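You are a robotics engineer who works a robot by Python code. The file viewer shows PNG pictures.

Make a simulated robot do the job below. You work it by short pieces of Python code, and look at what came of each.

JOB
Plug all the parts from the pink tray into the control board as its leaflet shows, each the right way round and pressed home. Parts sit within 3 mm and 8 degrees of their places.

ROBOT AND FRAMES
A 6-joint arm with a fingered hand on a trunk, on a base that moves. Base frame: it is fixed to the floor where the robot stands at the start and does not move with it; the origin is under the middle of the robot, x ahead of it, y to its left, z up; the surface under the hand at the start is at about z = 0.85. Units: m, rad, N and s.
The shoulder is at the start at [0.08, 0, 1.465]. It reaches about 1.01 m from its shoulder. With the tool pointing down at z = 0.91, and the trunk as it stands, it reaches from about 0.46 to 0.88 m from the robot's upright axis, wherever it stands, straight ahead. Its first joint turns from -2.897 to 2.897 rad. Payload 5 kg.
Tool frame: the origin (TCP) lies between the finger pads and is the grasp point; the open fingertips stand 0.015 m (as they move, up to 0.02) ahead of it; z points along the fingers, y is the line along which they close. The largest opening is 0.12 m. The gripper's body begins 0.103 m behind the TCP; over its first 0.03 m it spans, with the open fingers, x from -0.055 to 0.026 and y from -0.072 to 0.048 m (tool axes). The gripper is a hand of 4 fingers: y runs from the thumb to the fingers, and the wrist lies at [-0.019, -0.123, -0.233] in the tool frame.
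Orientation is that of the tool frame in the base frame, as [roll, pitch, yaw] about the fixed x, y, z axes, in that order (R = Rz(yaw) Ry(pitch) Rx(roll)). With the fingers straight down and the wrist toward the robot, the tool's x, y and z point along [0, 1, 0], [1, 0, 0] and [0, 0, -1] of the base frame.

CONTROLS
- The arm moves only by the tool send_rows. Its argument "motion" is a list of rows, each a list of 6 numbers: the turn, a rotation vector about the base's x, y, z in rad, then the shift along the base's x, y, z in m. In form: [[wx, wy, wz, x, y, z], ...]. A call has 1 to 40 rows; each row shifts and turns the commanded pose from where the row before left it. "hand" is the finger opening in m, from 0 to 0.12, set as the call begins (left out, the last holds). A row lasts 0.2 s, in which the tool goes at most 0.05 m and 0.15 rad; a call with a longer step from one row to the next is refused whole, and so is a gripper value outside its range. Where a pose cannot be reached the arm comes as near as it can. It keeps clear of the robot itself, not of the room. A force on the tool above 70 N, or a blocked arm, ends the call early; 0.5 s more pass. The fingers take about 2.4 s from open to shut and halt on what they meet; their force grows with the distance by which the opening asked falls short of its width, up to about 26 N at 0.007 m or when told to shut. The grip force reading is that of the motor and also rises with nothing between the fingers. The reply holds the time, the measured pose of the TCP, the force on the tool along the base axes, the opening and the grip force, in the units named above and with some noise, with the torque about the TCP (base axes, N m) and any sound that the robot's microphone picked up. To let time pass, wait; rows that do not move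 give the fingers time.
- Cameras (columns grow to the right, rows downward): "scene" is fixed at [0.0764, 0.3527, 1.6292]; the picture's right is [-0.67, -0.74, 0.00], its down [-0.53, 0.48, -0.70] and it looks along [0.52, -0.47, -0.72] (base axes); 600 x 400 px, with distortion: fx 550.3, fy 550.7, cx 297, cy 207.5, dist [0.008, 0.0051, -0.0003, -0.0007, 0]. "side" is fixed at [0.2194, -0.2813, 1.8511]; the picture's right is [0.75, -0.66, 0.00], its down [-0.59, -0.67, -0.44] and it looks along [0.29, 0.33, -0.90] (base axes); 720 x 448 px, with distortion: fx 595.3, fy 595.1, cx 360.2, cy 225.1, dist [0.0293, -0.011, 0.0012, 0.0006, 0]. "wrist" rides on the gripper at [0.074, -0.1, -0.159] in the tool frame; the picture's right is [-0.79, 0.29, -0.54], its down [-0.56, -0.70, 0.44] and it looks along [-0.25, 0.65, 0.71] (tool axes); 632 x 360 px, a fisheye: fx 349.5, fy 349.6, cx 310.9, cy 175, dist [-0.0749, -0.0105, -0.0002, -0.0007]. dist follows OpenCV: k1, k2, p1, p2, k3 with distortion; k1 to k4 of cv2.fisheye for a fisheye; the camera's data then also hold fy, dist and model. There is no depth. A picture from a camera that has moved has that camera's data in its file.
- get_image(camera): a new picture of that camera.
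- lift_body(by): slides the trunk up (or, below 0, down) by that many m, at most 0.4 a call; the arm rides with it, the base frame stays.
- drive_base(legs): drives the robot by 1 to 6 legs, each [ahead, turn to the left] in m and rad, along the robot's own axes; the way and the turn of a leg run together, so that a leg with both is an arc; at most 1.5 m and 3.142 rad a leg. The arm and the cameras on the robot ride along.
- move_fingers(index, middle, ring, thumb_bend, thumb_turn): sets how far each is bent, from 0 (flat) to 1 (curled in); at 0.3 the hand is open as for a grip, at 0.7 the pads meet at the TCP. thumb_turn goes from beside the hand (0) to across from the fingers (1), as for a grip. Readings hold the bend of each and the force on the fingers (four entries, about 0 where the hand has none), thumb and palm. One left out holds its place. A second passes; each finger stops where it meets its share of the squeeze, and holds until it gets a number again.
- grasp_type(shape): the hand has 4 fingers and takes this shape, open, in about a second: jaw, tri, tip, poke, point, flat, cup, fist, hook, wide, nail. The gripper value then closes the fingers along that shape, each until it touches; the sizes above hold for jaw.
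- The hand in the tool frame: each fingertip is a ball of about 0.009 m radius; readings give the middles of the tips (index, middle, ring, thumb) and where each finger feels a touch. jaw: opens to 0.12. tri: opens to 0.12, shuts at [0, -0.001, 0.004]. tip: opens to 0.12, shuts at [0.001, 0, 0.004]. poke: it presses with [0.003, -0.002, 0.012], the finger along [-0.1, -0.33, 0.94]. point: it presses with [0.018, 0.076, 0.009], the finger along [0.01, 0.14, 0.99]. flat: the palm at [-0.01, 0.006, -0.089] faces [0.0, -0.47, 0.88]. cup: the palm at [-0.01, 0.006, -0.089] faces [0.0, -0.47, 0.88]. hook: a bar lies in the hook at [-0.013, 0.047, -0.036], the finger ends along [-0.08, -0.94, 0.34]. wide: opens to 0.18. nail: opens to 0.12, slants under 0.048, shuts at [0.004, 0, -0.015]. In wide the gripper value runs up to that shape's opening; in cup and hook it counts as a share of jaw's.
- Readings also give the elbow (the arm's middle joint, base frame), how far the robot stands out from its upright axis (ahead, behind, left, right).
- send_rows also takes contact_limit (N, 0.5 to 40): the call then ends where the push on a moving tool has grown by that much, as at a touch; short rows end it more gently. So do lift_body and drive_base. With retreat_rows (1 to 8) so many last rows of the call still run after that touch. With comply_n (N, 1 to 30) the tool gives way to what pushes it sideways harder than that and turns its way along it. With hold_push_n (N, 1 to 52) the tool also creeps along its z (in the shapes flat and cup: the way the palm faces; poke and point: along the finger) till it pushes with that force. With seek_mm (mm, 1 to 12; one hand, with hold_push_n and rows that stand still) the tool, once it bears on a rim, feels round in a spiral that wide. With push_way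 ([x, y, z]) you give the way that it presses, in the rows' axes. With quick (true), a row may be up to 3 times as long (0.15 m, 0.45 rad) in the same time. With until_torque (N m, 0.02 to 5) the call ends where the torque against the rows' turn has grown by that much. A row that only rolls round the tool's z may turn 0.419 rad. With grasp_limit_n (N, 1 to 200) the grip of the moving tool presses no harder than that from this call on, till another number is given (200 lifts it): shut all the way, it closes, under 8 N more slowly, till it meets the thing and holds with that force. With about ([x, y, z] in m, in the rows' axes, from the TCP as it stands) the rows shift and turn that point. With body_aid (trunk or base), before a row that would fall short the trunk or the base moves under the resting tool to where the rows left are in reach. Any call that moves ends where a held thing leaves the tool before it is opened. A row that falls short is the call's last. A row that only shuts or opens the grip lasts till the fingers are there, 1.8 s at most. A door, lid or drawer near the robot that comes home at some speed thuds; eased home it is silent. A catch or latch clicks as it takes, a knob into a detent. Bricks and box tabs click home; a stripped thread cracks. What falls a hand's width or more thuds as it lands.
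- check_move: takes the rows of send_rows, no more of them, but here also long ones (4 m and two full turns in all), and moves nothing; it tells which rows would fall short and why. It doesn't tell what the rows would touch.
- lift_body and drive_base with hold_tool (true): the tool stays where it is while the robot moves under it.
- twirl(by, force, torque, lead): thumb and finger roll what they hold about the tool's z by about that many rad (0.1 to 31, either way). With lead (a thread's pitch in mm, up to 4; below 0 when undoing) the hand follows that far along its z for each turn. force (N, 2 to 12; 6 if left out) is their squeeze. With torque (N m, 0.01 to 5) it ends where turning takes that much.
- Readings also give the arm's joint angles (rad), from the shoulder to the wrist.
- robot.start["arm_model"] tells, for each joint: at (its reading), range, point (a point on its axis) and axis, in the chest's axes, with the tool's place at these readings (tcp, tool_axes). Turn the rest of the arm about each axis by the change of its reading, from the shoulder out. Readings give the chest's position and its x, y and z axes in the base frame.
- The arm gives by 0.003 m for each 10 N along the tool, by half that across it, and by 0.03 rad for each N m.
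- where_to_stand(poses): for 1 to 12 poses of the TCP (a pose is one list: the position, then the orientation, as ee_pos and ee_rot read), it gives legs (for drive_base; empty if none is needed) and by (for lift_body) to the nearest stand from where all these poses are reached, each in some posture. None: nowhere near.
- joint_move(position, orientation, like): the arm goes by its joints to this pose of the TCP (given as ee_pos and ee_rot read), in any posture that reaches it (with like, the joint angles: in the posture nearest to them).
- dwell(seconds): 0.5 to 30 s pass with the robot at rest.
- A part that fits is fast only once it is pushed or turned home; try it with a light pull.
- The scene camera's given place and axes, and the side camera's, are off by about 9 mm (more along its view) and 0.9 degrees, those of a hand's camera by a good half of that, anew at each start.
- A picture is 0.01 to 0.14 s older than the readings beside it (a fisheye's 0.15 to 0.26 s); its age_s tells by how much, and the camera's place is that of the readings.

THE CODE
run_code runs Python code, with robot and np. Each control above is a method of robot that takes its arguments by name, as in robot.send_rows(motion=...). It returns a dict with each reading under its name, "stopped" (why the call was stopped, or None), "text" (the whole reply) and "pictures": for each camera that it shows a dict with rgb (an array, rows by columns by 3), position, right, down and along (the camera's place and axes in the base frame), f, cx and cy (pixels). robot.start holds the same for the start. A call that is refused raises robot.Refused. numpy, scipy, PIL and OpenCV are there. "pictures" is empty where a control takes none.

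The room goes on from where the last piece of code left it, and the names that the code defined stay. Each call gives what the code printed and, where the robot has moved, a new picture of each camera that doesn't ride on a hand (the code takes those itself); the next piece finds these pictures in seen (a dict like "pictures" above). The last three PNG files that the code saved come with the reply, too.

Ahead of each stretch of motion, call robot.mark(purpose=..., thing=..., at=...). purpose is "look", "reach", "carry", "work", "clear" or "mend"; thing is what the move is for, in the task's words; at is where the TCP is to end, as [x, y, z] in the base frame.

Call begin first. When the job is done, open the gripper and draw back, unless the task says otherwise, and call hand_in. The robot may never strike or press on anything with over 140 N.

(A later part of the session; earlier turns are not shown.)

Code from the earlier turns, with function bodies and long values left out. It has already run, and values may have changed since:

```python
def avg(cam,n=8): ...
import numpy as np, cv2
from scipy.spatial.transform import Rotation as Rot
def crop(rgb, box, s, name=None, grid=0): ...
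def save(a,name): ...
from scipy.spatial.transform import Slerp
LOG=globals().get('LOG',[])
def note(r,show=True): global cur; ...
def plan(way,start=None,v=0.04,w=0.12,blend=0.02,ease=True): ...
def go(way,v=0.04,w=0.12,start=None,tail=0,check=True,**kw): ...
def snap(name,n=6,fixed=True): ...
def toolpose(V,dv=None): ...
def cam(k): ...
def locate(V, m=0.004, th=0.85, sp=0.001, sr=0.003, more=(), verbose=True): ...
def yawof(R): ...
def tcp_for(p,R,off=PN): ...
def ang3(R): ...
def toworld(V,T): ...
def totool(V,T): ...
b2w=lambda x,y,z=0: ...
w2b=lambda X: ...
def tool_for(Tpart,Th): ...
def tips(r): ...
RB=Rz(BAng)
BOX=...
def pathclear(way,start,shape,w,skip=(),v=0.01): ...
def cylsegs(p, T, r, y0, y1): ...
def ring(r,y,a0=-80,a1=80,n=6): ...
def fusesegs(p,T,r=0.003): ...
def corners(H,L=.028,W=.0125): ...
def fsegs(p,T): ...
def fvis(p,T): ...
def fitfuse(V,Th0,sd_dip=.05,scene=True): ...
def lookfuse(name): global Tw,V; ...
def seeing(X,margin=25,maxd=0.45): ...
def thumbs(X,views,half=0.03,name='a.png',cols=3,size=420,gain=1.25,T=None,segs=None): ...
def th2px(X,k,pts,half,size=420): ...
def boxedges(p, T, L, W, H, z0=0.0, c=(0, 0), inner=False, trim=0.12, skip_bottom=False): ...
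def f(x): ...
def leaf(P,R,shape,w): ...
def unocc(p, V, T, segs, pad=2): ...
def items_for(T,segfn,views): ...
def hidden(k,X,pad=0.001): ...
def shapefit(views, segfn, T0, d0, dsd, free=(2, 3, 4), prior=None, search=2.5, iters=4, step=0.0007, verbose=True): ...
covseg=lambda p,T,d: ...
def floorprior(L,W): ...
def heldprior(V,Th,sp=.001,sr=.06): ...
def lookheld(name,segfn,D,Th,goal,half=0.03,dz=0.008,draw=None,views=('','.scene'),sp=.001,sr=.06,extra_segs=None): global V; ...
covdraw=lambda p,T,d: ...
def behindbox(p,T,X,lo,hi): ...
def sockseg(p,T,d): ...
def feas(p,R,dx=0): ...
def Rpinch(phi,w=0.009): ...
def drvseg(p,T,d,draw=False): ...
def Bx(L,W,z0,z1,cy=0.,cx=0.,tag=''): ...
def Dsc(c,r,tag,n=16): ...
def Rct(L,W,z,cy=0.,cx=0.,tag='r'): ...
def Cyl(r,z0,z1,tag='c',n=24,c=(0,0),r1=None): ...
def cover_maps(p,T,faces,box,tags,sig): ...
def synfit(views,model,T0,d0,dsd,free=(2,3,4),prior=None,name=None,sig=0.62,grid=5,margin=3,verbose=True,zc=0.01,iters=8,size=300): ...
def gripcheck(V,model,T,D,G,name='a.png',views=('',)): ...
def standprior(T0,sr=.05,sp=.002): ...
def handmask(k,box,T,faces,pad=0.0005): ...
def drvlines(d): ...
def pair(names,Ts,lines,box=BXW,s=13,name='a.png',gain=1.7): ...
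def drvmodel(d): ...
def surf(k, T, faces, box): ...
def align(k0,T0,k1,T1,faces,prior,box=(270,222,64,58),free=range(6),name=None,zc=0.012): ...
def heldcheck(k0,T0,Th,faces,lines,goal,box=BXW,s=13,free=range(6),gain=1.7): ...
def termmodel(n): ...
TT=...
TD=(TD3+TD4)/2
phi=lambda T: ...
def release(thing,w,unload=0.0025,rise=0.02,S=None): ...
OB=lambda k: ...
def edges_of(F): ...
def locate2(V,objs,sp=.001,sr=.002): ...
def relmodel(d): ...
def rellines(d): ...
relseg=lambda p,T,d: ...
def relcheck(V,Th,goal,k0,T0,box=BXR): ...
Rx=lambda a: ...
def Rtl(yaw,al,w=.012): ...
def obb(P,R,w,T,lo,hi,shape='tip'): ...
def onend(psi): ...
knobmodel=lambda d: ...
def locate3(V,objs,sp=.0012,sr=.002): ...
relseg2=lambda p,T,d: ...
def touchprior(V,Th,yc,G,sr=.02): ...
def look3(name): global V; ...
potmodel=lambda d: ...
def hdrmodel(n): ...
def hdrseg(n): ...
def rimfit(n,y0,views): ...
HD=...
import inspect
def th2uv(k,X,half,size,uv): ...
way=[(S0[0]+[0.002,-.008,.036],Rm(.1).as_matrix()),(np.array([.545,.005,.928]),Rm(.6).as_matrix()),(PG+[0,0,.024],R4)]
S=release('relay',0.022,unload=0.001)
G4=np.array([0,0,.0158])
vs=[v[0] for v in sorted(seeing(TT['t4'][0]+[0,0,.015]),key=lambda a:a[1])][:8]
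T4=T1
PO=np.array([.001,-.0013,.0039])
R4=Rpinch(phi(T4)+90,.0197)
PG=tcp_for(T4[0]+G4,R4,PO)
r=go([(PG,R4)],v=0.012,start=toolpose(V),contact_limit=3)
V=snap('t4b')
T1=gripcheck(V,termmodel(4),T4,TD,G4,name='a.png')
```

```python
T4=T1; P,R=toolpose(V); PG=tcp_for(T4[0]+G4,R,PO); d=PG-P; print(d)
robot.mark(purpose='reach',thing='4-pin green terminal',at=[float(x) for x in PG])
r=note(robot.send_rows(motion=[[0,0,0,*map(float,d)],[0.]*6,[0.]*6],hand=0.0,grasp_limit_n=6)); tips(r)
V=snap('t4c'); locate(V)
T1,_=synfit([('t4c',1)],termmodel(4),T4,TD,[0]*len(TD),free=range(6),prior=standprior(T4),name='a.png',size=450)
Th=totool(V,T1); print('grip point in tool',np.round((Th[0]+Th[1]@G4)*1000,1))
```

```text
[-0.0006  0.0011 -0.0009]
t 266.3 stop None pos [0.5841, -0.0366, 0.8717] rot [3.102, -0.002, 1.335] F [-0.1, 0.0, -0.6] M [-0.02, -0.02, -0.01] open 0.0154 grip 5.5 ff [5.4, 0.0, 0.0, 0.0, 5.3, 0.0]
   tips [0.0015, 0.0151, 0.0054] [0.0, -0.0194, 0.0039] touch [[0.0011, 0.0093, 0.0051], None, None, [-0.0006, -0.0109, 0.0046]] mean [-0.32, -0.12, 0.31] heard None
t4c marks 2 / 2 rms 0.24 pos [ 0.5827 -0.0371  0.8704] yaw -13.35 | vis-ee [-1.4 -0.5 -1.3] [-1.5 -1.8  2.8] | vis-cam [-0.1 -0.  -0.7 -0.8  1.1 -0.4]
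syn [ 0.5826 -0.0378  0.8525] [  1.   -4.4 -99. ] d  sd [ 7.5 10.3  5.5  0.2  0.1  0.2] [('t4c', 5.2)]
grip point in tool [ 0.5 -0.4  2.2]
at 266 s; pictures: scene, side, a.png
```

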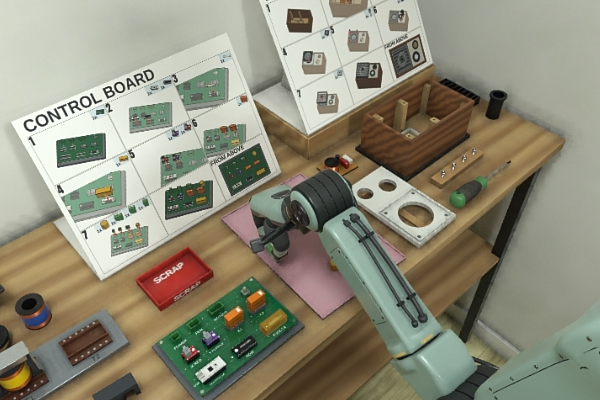

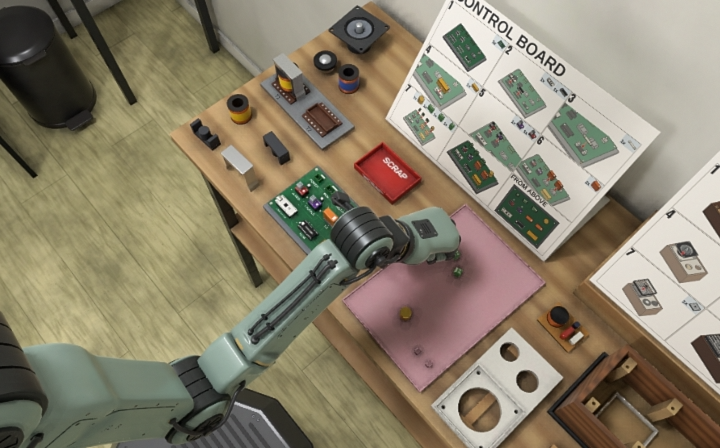

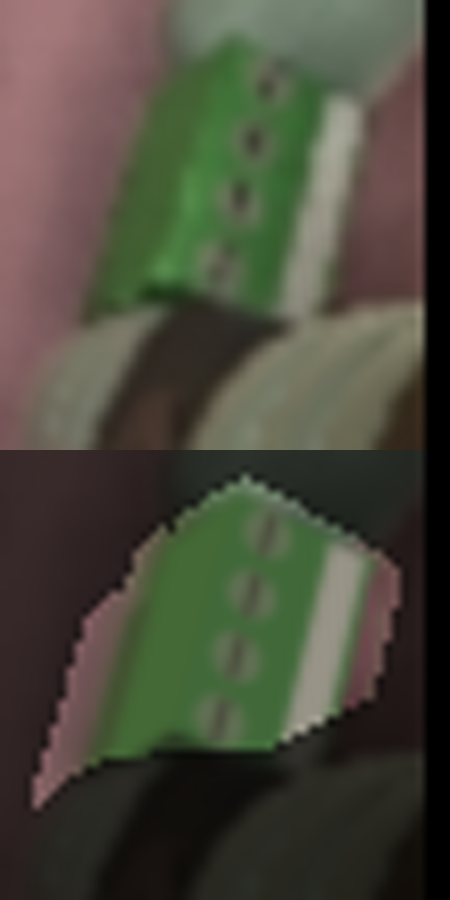

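```python
P,R=toolpose(V)
robot.mark(purpose='mend',thing='4-pin green terminal',at=[float(x) for x in P+[0,0,.0025]])
r=note(robot.send_rows(motion=[[0.]*6,[0,0,0,0,0,.0025],[0.]*6],hand=0.024)); tips(r)
V=snap('t4d'); locate(V)
T1=gripcheck(V,termmodel(4),T4,TD,G4,name='a.png')
```

```text
t 267.9 stop None pos [0.5841, -0.0368, 0.8732] rot [3.102, -0.002, 1.335] F [0.4, 0.4, 0.4] M [0.0, 0.0, 0.02] open 0.0221 grip 0.0 ff [0.0, 0.1, 0.1, 0.0, 0.0, 0.1]
   tips [0.0013, 0.0204, 0.0048] [0.0, -0.0223, 0.0042] touch None mean None heard None
t4d marks 2 / 2 rms 0.32 pos [ 0.5826 -0.0371  0.8719] yaw -13.34 | vis-ee [-1.5 -0.3 -1.3] [-1.5 -2.1  3. ] | vis-cam [-0.3 -0.1 -0.5 -0.8  1.3 -1.4]
syn [ 0.5824 -0.0369  0.8525] [   0.     0.  -100.2] d  sd [3.6 0.1 0. ] [('t4d', 6.7)]
grip point in tool [ 0.2 -0.5  3.6] rel yaw -86.8
at 268 s; pictures: scene, side, a.png
```

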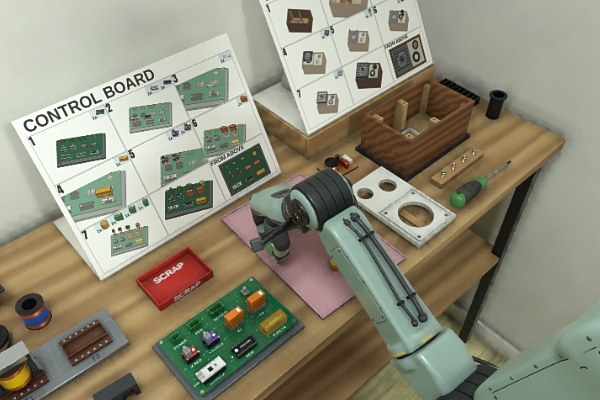

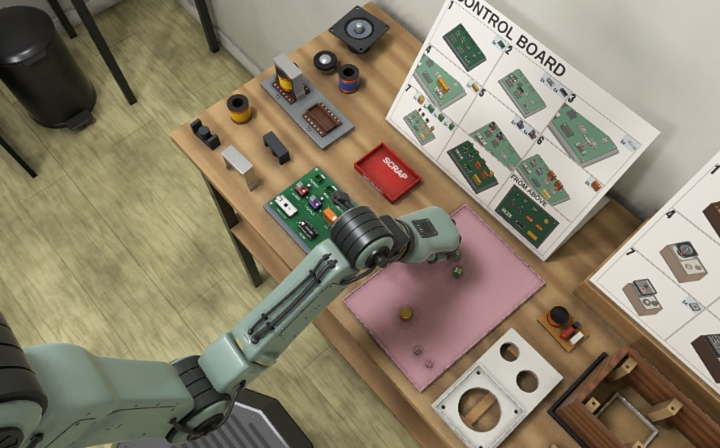

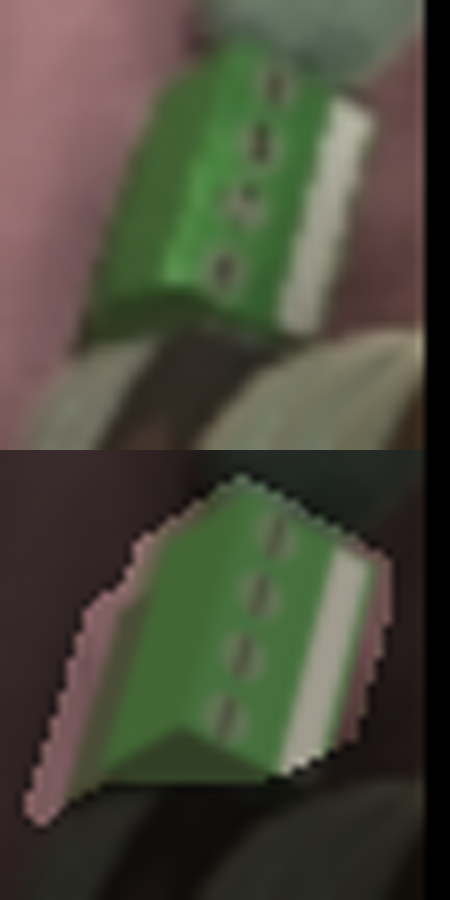

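```python
T4=T1; P,R=toolpose(V)
robot.mark(purpose='reach',thing='4-pin green terminal',at=[float(x) for x in P+[0,0,.001]])
r=note(robot.send_rows(motion=[[0,0,0,0,0,.0011],[0.]*6,[0.]*6],hand=0.0,grasp_limit_n=6)); tips(r)
V=snap('t4e'); locate(V)
T1,_=synfit([('t4e',1)],termmodel(4),T4,TD,[0]*len(TD),free=range(6),prior=standprior(T4,sr=.02),name='a.png',size=450)
Th=totool(V,T1); print('grip point in tool',np.round((Th[0]+Th[1]@G4)*1000,1))
T2=align('t4d',T4,'t4e',T4,termmodel(4)(TD),standprior(T4),zc=.016); print(T2[0],ang3(T2[1])); Th2=totool(V,T2); print(np.round((Th2[0]+Th2[1]@G4)*1000,1))
```

```text
t 268.9 stop None pos [0.5851, -0.0386, 0.8758] rot [3.102, -0.002, 1.335] F [0.0, -0.1, -0.9] M [-0.02, -0.01, 0.01] open 0.0144 grip 6.2 ff [5.7, 0.0, 0.0, 0.0, 5.8, 0.0]
   tips [0.0022, 0.016, 0.0048] [-0.0001, -0.0197, 0.0044] touch [[0.0015, 0.0091, 0.0049], None, None, [0.0003, -0.0114, 0.004]] mean [0.3, -0.04, 0.06] heard None
t4e marks 2 / 2 rms 0.26 pos [ 0.5829 -0.0371  0.8737] yaw -13.31 | vis-ee [-2.2  1.5 -2.1] [-0.8  0.5  3.5] | vis-cam [-0.1 -0.  -0.8 -0.5  1.2 -0.5]
syn [ 0.5831 -0.0378  0.8525] [ -1.   -2.1 -99.3] d  sd [ 6.7 11.8  6.8  0.2  0.1  0.2] [('t4e', 7.8)]
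grip point in tool [-0.   0.4  5.5]
align n 861 rms 0.43 sd [5.4 9.9 6.  0.1 0.1 0.2]
[ 0.583  -0.0366  0.8524] [  -4.8    1.3 -102.2]
[0.2 1.2 5.7]
at 269 s; pictures: scene, side, a.png
```

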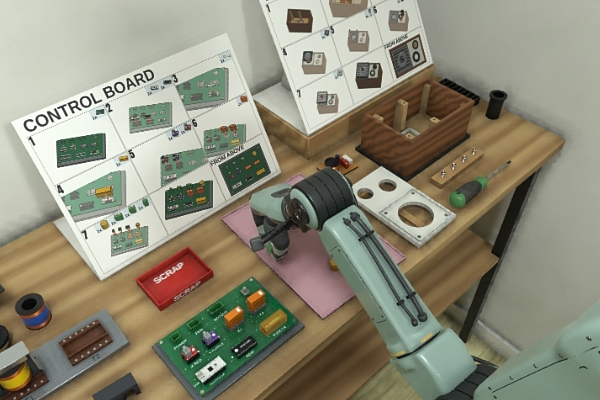

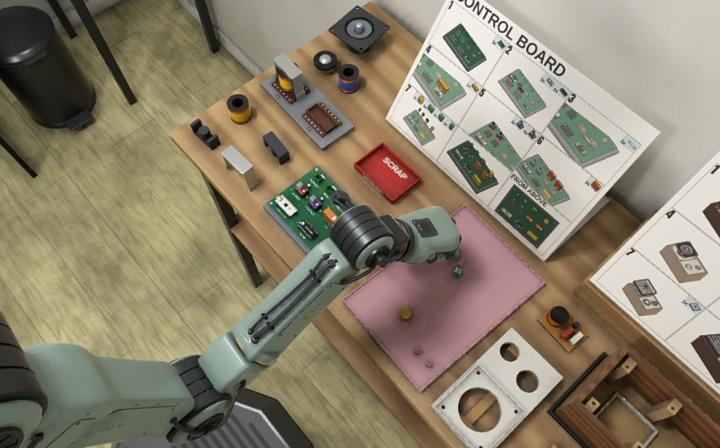

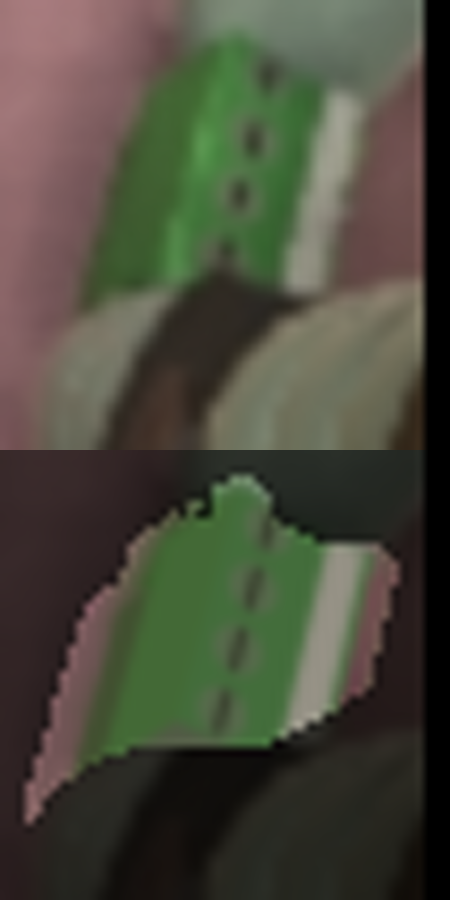

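```python
P,R=toolpose(V)
Th4=totool(V,(T4[0],T4[1])); g=Th4[0]+Th4[1]@G4; print(np.round(g*1000,1))
Th4=(Th4[0]+np.array([.0006,-.00115,.0050])-g,Th4[1])
BOX.pop('t4',None)
SK={n:b2w(.0438 if n<4 else .0440,HD[n][1] if n<4 else -.0078,0) for n in (2,3,4)}
Ph,Rh=tool_for((SK[4]+[0,0,.0135],RB),Th4); print(Ph,yawof(Rh),feas(Ph,Rh))
sl=Slerp([0,1],Rot.from_matrix([R,Rh]))
way=[(P+[0,0,.012],R),(P+[-.003,.015,.04],sl(.12).as_matrix()),(np.array([.55,.085,.922]),sl(.8).as_matrix()),(Ph+[0,0,.012],Rh),(Ph,Rh)]
pathclear(way,(P,R),'tip',.0165,skip=('floor',)); rows=plan(way,(P,R),.03,.12); print(len(rows),robot.check_move(motion=rows)['text'])
```

```text
[ 0.1 -0.8  5.4]
[0.5402 0.1194 0.9051] 87.38318225839132    --    --  1.63  1.54  1.42  1.28  1.15
path: least room at [0.5402 0.1194 0.9051] [(10.0, 's_t4', 'tnail'), (13.5, 's_t3', 'inail')]
17 every row is in reach
fingertips at the last pose, as now bent (base frame): [[0.54, 0.134, 0.902], [0.552, 0.111, 0.966], [0.574, 0.106, 0.975], [0.54, 0.099, 0.902]]
at 269 s; pictures: scene, side
```

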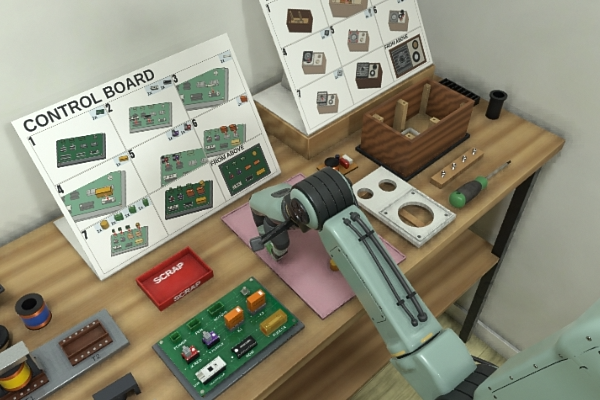

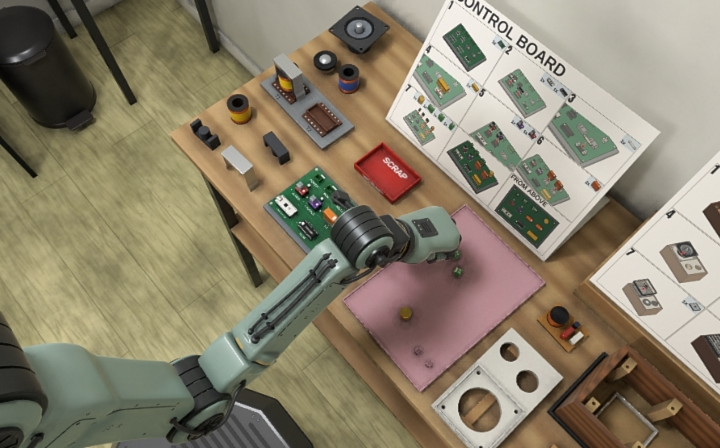

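```python
way[-1]=(Ph+[0,0,.001],Rh)
robot.mark(purpose='carry',thing='4-pin green terminal',at=[float(x) for x in Ph])
r=go(way,v=.03,start=(P,R)); tips(r)
V=snap('t4f'); locate(V)
save(V['wrist']['f32']*1.2,'a.png')
Tw=toworld(V,Th4); print(np.round(w2b(Tw[0])*1000,1),ang3(RB.T@Tw[1]))
thumbs(Tw[0]+[0,0,.004],['t4f','t4f.scene','t4f.side'],half=.025,name='b.png',T=Tw,segs=edges_of(termmodel(4)(TD)[:10]))
thumbs(Tw[0]+[0,0,.004],['t4f','t4f.scene','t4f.side'],half=.025,name='c.png')
```

```text
t 272.7 stop None pos [0.5419, 0.1177, 0.9068] rot [3.1, -0.001, 3.096] F [-0.1, 0.5, -0.7] M [0.02, -0.03, 0.0] open 0.0136 grip 5.7 ff [5.8, 0.0, 0.0, 0.0, 5.8, 0.1]
   tips [0.0022, 0.016, 0.0048] [-0.0001, -0.0197, 0.0044] touch [[0.0012, 0.0088, 0.0052], None, None, [-0.0003, -0.0105, 0.0044]] mean None heard None
t4f marks 16 / 16 rms 0.14 pos [0.5402 0.1176 0.9116] yaw 87.54 | vis-ee [-1.7 -0.1  4.8] [ 0.7 -0.9  2.7] | vis-cam [ 0.5 -0.3 -1.2  0.2 -0.4  5.3]
[44.1 -9.5 20. ] [ 0.2 -0.1  0.2]
at 273 s; pictures: scene, side, a.png, b.png, c.png
```

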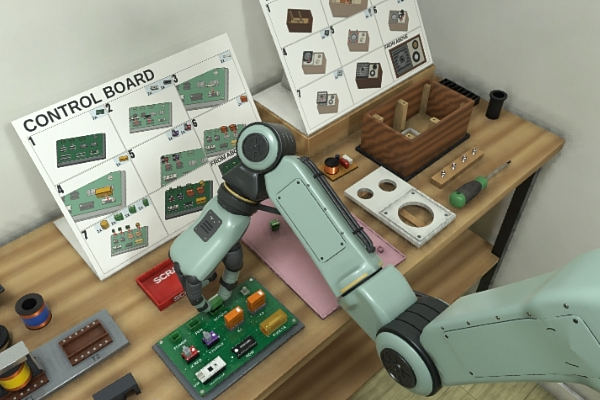

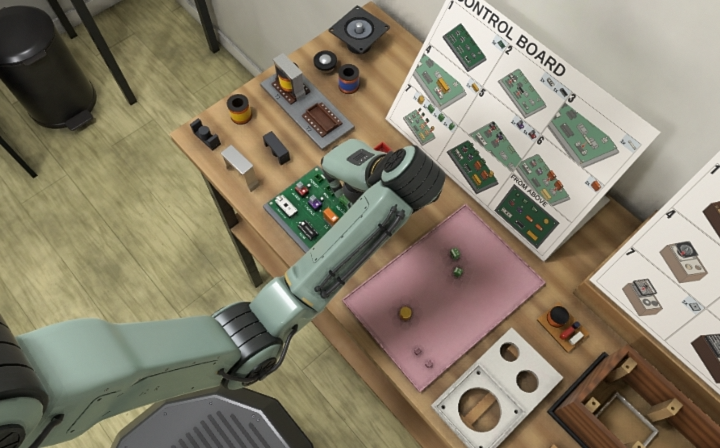

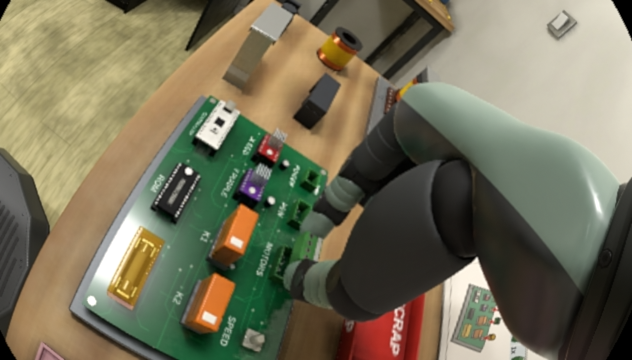

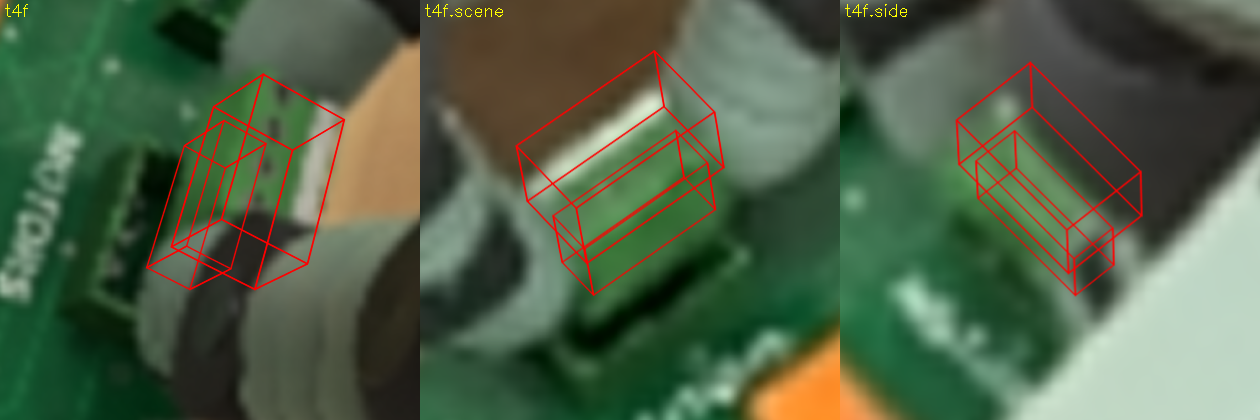

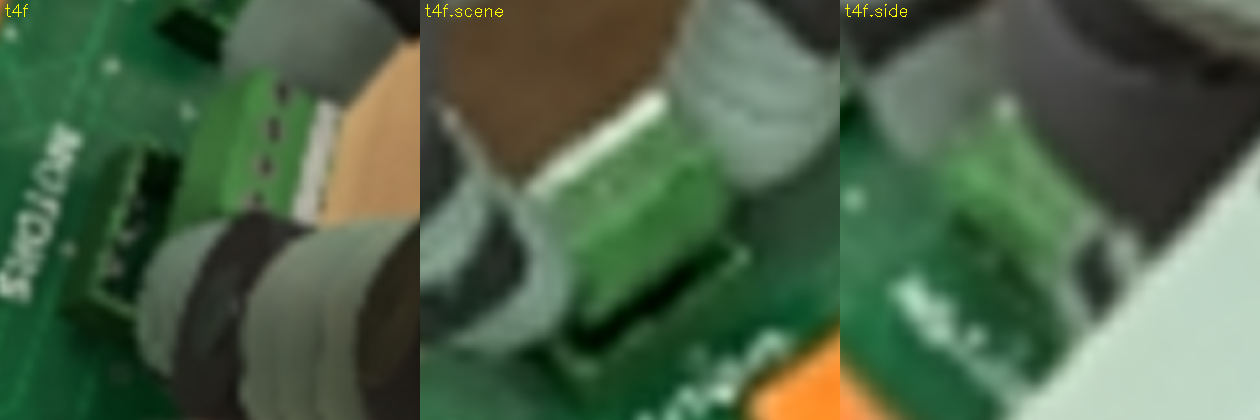

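```python
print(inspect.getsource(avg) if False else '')
for i in range(3):
    g=robot.get_image(camera='wrist'); p=g['pictures']['wrist']; print(g.get('clock'),p.get('age_s'),p['position'],g.get('ee_pos'))
V=snap('t4g'); locate(V)
Tw=toworld(V,Th4); print(np.round(w2b(Tw[0])*1000,1),ang3(RB.T@Tw[1]))
thumbs(Tw[0]+[0,0,.004],['t4g','t4g.scene','t4g.side'],half=.025,name='b.png',T=Tw,segs=edges_of(termmodel(4)(TD)[:10]))
```

```text
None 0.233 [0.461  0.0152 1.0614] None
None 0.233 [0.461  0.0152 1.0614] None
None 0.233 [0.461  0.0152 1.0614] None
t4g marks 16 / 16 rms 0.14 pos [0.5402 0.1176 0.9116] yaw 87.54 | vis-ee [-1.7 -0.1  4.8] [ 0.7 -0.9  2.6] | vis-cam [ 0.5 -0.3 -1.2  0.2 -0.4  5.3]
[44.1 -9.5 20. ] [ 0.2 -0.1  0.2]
at 273 s; pictures: b.png
```

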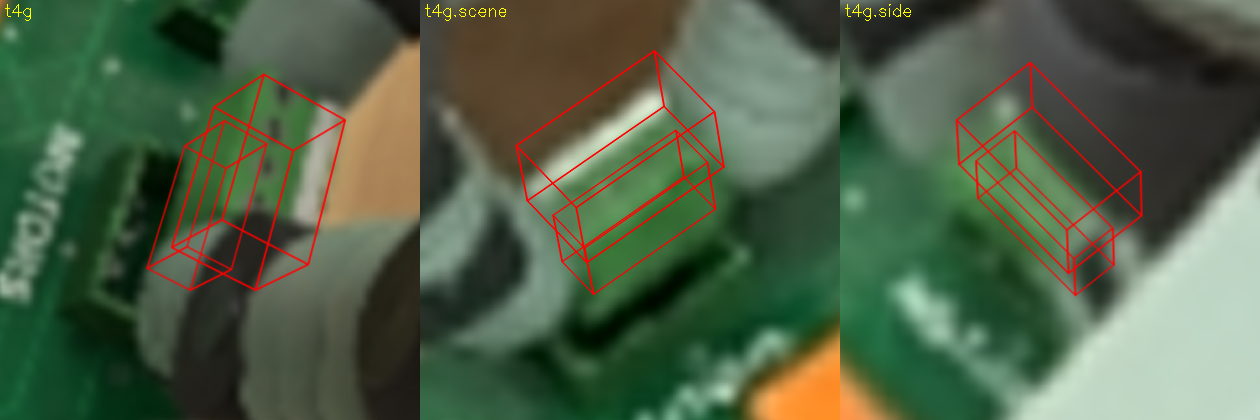

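```python
note(robot.dwell(seconds=0.5))
V=snap('t4h'); locate(V)
Tw=toworld(V,Th4); print(np.round(w2b(Tw[0])*1000,1),ang3(RB.T@Tw[1]))
T1,_=synfit([('t4h',1),('t4h.scene',.8),('t4h.side',.4)],termmodel(4),Tw,TD,[0]*len(TD),free=range(6),prior=touchprior(V,Th4,-.0009,G4,sr=.05),name='a.png',size=420)
print('fit',np.round(w2b(T1[0])*1000,1),ang3(RB.T@T1[1]),'top',np.round(w2b(T1[0]+T1[1]@G4)*1000,1)); Th=totool(V,T1); print('grip point in tool',np.round((Th[0]+Th[1]@G4)*1000,1))
thumbs(Tw[0]+[0,0,.004],['t4h','t4h.scene','t4h.side'],half=.025,name='b.png',T=T1,segs=edges_of(termmodel(4)(TD)[:10]))
```

```text
t 273.2 stop None pos [0.5421, 0.1177, 0.907] rot [3.099, 0.0, 3.095] F [-0.5, -0.9, -0.3] M [-0.01, -0.02, -0.02] open 0.0136 grip 5.8 ff [5.7, 0.0, 0.0, 0.1, 5.7, 0.0]
t4h marks 16 / 16 rms 0.14 pos [0.5396 0.1183 0.9057] yaw 87.40 | vis-ee [-2.5  0.6 -1.3] [1.7 0.1 1.3] | vis-cam [-0.2 -0.3 -1.3 -1.9  0.2 -0.9]
[43.4 -8.7 14.1] [ 0.3 -0.1  0. ]
syn [0.5393 0.1163 0.8857] [-5.3 -1.8 -0.7] d  sd [8.9 4.3 5.4 0.1 0.1 0.2] [('t4h', 8.1), ('t4h.scene', 8.6), ('t4h.side', 9.2)]
fit [43.8 -9.9 14.9] [-5.3 -1.8 -1.2] top [43.3 -8.4 30.7]
grip point in tool [ 0.7 -0.7  4.2]
at 273 s; pictures: scene, side, a.png, b.png
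```

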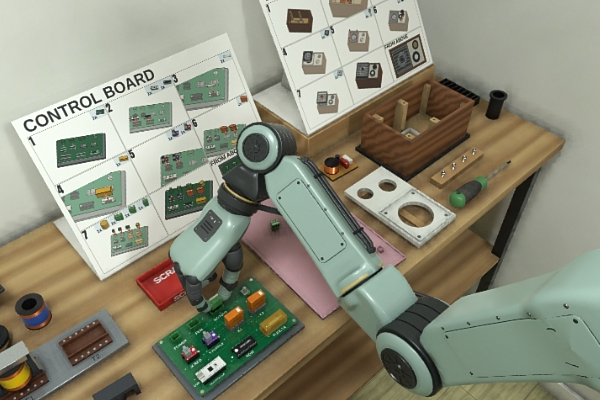

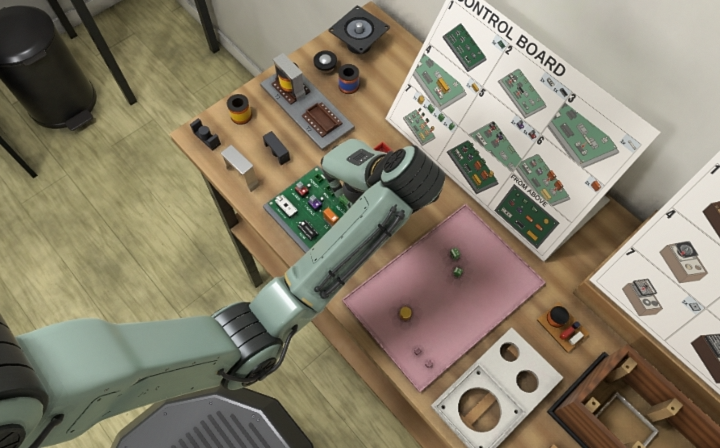

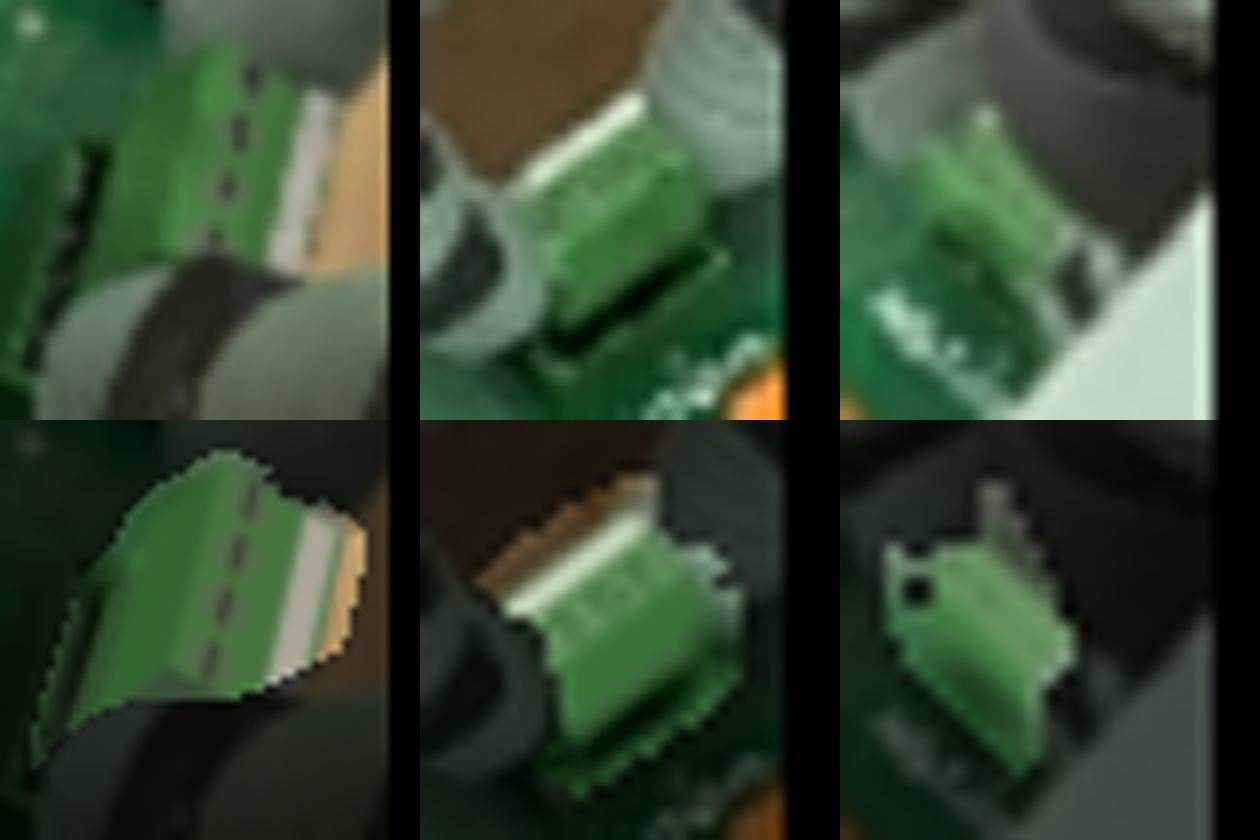

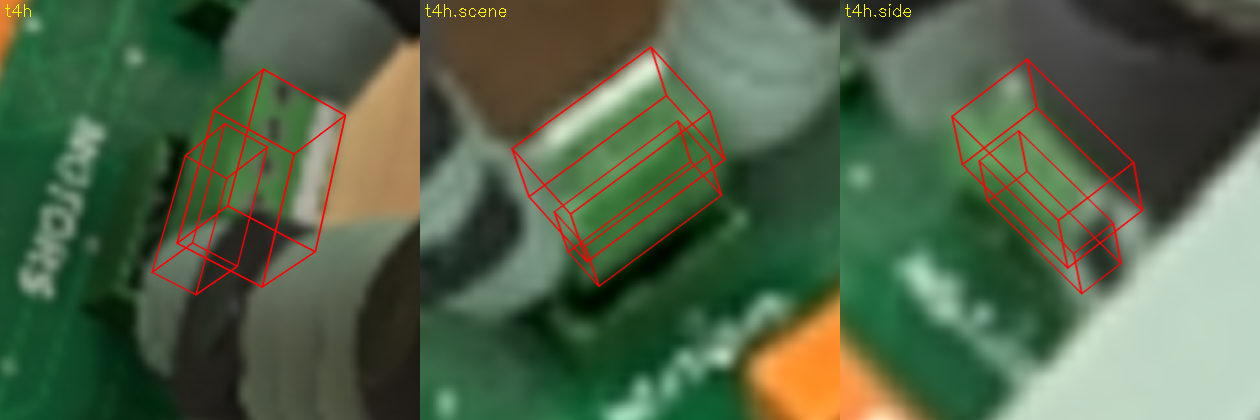

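```python
P,R=toolpose(V)
robot.mark(purpose='carry',thing='4-pin green terminal',at=[float(x) for x in P+[.0005,.001,-.0135]])
rows=[[0,0,0,.0005,.001,-.0015]]+[[0,0,0,0,0,-.0012]]*4+[[0,0,0,0,0,-.0018]]*4+[[0.]*6]
r=note(robot.send_rows(motion=rows,contact_limit=3.5)); tips(r); print(r['text'].splitlines()[-1])
V=snap('t4i'); locate(V)
Tw=toworld(V,Th4); print(np.round(w2b(Tw[0])*1000,1),ang3(RB.T@Tw[1]))
thumbs(Tw[0]+[0,0,.008],['t4i','t4i.scene','t4i.side'],half=.025,name='b.png')
```

```text
t 275.5 stop stopped in row 9: the force on the tool changed by as much as was asked; the commanded pose now lies on the row's line, as far along as the tool got pos [0.5419, 0.1199, 0.8999] rot [3.099, 0.0, 3.095] F [1.0, -0.1, 1.1] M [0.0, 0.0, -0.02] open 0.0135 grip 6.2 ff [6.3, 0.0, 0.1, 0.1, 6.3, 0.0]
   tips [0.0022, 0.016, 0.0048] [-0.0004, -0.0178, 0.004] touch [[0.001, 0.0109, 0.0047], None, None, [0.0004, -0.0109, 0.0045]] mean None heard None
stopped in row 9: the force on the tool changed by as much as was asked; the commanded pose now lies on the row's line, as far along as the tool got
t4i marks 16 / 16 rms 0.13 pos [0.5404 0.1196 0.8985] yaw 87.37 | vis-ee [-1.5 -0.3 -1.4] [ 0.9 -1.6  0.6] | vis-cam [ 0.3 -0.1 -1.6 -1.2  0.2 -1.6]
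[44.3 -7.5  6.9] [ 0.2 -0.2 -0. ]
at 275 s; pictures: scene, side, b.png
```

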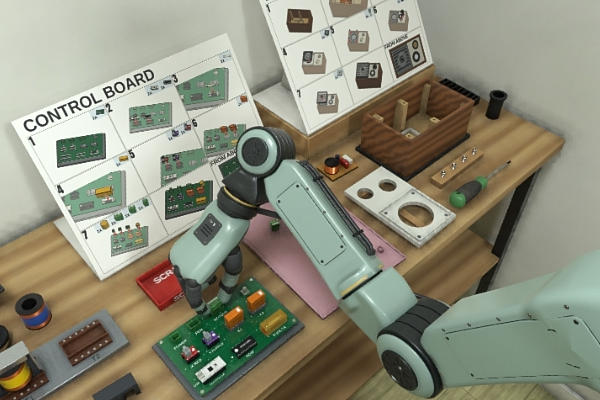

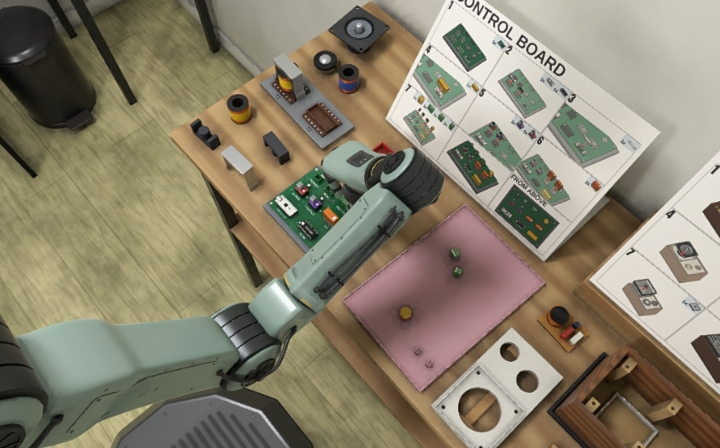

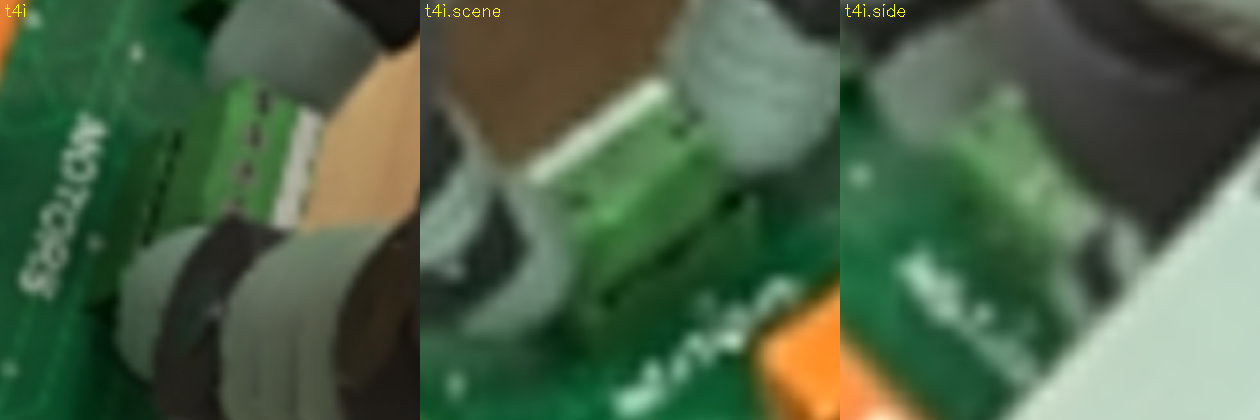

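```python
P,R=toolpose(V)
robot.mark(purpose='work',thing='4-pin green terminal',at=[float(x) for x in P+[0,0,-.006]])
r=note(robot.send_rows(motion=[[0,0,0,0,0,-.0012]]*9+[[0.]*6],hand=0,grasp_limit_n=12,contact_limit=12)); tips(r); print(r['text'].splitlines()[-1])
V=snap('t4j'); locate(V)
Tw=toworld(V,Th4); print(np.round(w2b(Tw[0])*1000,1),ang3(RB.T@Tw[1]))
thumbs(Tw[0]+[0,0,.008],['t4j','t4j.scene','t4j.side'],half=.025,name='b.png')
```

```text
t 278.0 stop stopped in row 10: the force on the tool changed by as much as was asked; the commanded pose now lies on the row's line, as far along as the tool got pos [0.5435, 0.1184, 0.8966] rot [3.096, 0.005, 3.095] F [-1.3, -0.8, 2.9] M [-0.03, -0.01, -0.04] open 0.0135 grip 11.8 ff [13.1, 0.0, 0.0, 0.1, 13.5, 0.0]
   tips [0.002, 0.0147, 0.0053] [-0.0004, -0.0178, 0.004] touch [[0.0019, 0.0093, 0.0043], None, None, [0.0008, -0.0107, 0.0033]] mean None heard None
stopped in row 10: the force on the tool changed by as much as was asked; the commanded pose now lies on the row's line, as far along as the tool got
t4j marks 16 / 17 rms 0.15 pos [0.5412 0.119  0.8957] yaw 87.38 | vis-ee [-2.3  0.6 -0.9] [-1.2  1.3  0.6] | vis-cam [ 0.9  0.8 -2.9 -1.4  0.5 -0.1]
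[45.1 -8.   4.1] [ 0.3 -0.3 -0. ]
at 278 s; pictures: scene, side, b.png
```

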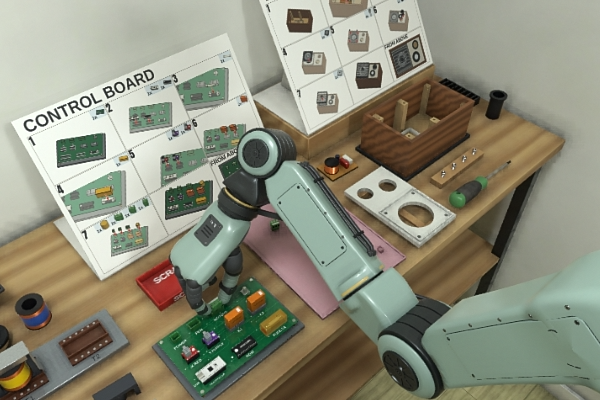

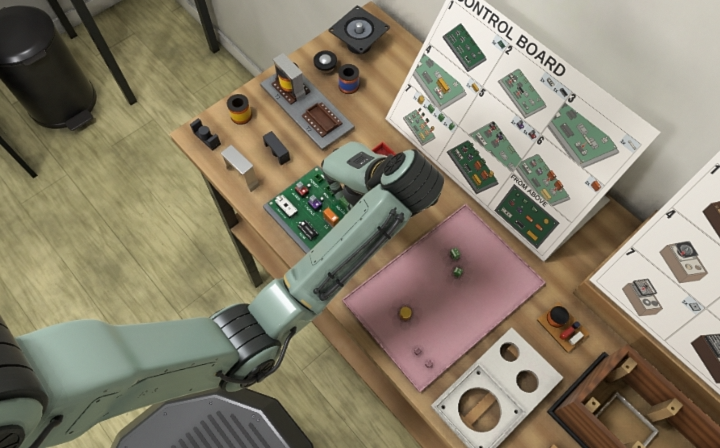

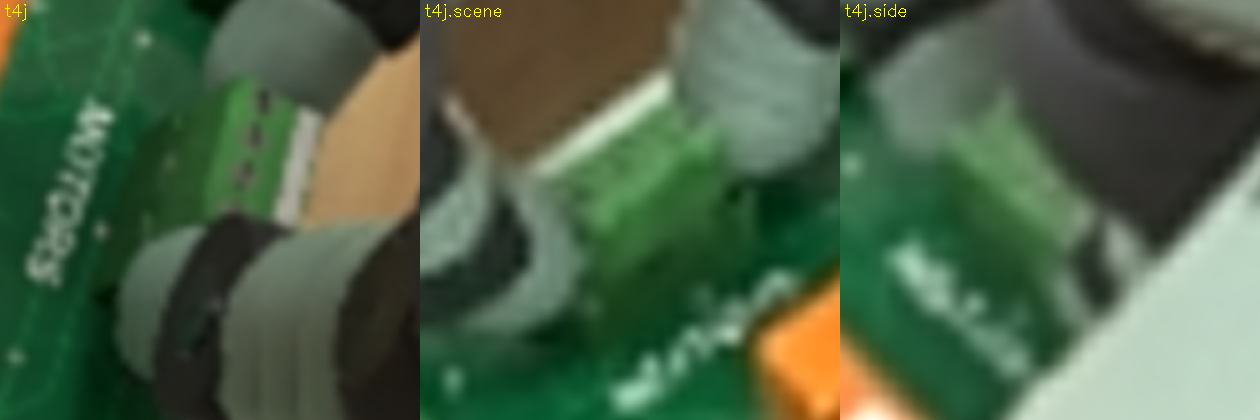

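```python
T1,_=synfit([('t4j',1),('t4j.scene',.8),('t4j.side',.4)],termmodel(4),Tw,TD,[0]*len(TD),free=range(6),prior=touchprior(V,Th4,-.0007,G4,sr=.05),name='a.png',size=420)
print('fit',np.round(w2b(T1[0])*1000,1),ang3(RB.T@T1[1]),'top',np.round(w2b(T1[0]+T1[1]@G4)*1000,1)); Th=totool(V,T1); print('grip point in tool',np.round((Th[0]+Th[1]@G4)*1000,1))
for i,l in enumerate(LOG):
    if l.get('heard'): 
        for m in LOG[i-1:i+1]: print(m['clock'],m['ee_pos'],m['contact_force'],m.get('mean force'),m['grip_force'],m.get('heard'),str(m['stopped'])[:60])
        print()
print(HD[4])
thumbs(SK[4]+[0,0,.006],[v[0] for v in sorted(seeing(SK[4]+[0,0,.01]),key=lambda a:a[1]) if not v[0].startswith('t4') or v[0]=='t4a'][:6],half=.018,name='b.png',gain=1.8)
```

```text
syn [0.5424 0.1179 0.8769] [-3.1 -8.4  0.9] d  sd [15.1 12.7  8.4  0.2  0.2  0.2] [('t4j', 6.9), ('t4j.scene', 7.1), ('t4j.side', 5.9)]
fit [46.8 -8.4  6.1] [-3.1 -8.4  0.3] top [44.5 -7.6 21.8]
grip point in tool [ 1.1 -0.5  3.2]
78.2 [0.4595, 0.191, 0.8844] [-0.5, -2.8, 11.8] [-0.05, -3.7, 10.59] 4.8 None None
80.3 [0.4589, 0.189, 0.877] [-2.5, -0.9, 19.2] [-1.9, -1.57, 15.65] 5.2 snap None

96.9 [0.4591, 0.1226, 0.8734] [-0.2, -0.5, 1.3] [-0.52, -0.01, 0.88] 6.3 None None
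98.7 [0.4594, 0.1214, 0.8727] [-2.2, -1.3, 14.7] [-2.07, -0.97, 15.34] 14.8 snap None

116.5 [0.4589, 0.0594, 0.8835] [0.3, -0.7, 0.3] [0.16, 0.21, -0.25] 5.1 None None
119.3 [0.4586, 0.0606, 0.8749] [0.1, 0.3, 0.0] [0.25, 0.63, 0.41] 4.8 snap None

135.3 [0.4617, 0.0613, 0.8811] [0.3, 0.7, 0.4] None 6.2 None stopped in row 13: the force on the tool changed by as much 
136.8 [0.4607, 0.0627, 0.8792] [-1.7, 3.2, 8.3] [-2.14, 2.76, 8.83] 10.2 snap None

163.4 [0.4974, 0.1599, 0.8955] [1.2, 0.9, 1.3] [1.32, 0.63, 2.13] 5.0 None stopped in row 12: the force on the tool changed by as much 
165.0 [0.4983, 0.1596, 0.8949] [3.1, 0.3, 9.4] [2.26, 0.59, 9.52] 12.1 snap None

181.0 [0.4999, 0.1963, 0.8977] [-0.8, -0.4, -0.7] None 5.3 None stopped in row 9: the force on the tool changed by as much a
183.2 [0.4981, 0.198, 0.8958] [-2.9, -2.5, 6.2] [-2.26, -2.31, 6.01] 12.0 snap None

200.9 [0.4992, 0.1094, 0.9068] [0.4, -0.2, 0.5] None 6.3 None stopped in row 6: the force on the tool changed by as much a
212.8 [0.4988, 0.109, 0.9017] [0.4, -0.1, 2.6] [0.24, 0.0, 5.92] 13.8 snap stopped in row 4: it sank and bears again, or is held from t

249.6 [0.4998, 0.06, 0.9016] [-1.6, -0.6, 12.4] [-2.07, -0.59, 12.88] 14.5 None None
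259.6 [0.5015, 0.0596, 0.8971] [0.3, 1.6, 4.5] [-0.5, 0.15, 6.31] 14.7 snap stopped in row 4: it sank and bears again, or is held from t

[ 0.044  -0.0077  0.0098  0.0234  0.0109]
at 278 s; pictures: a.png, b.png
```

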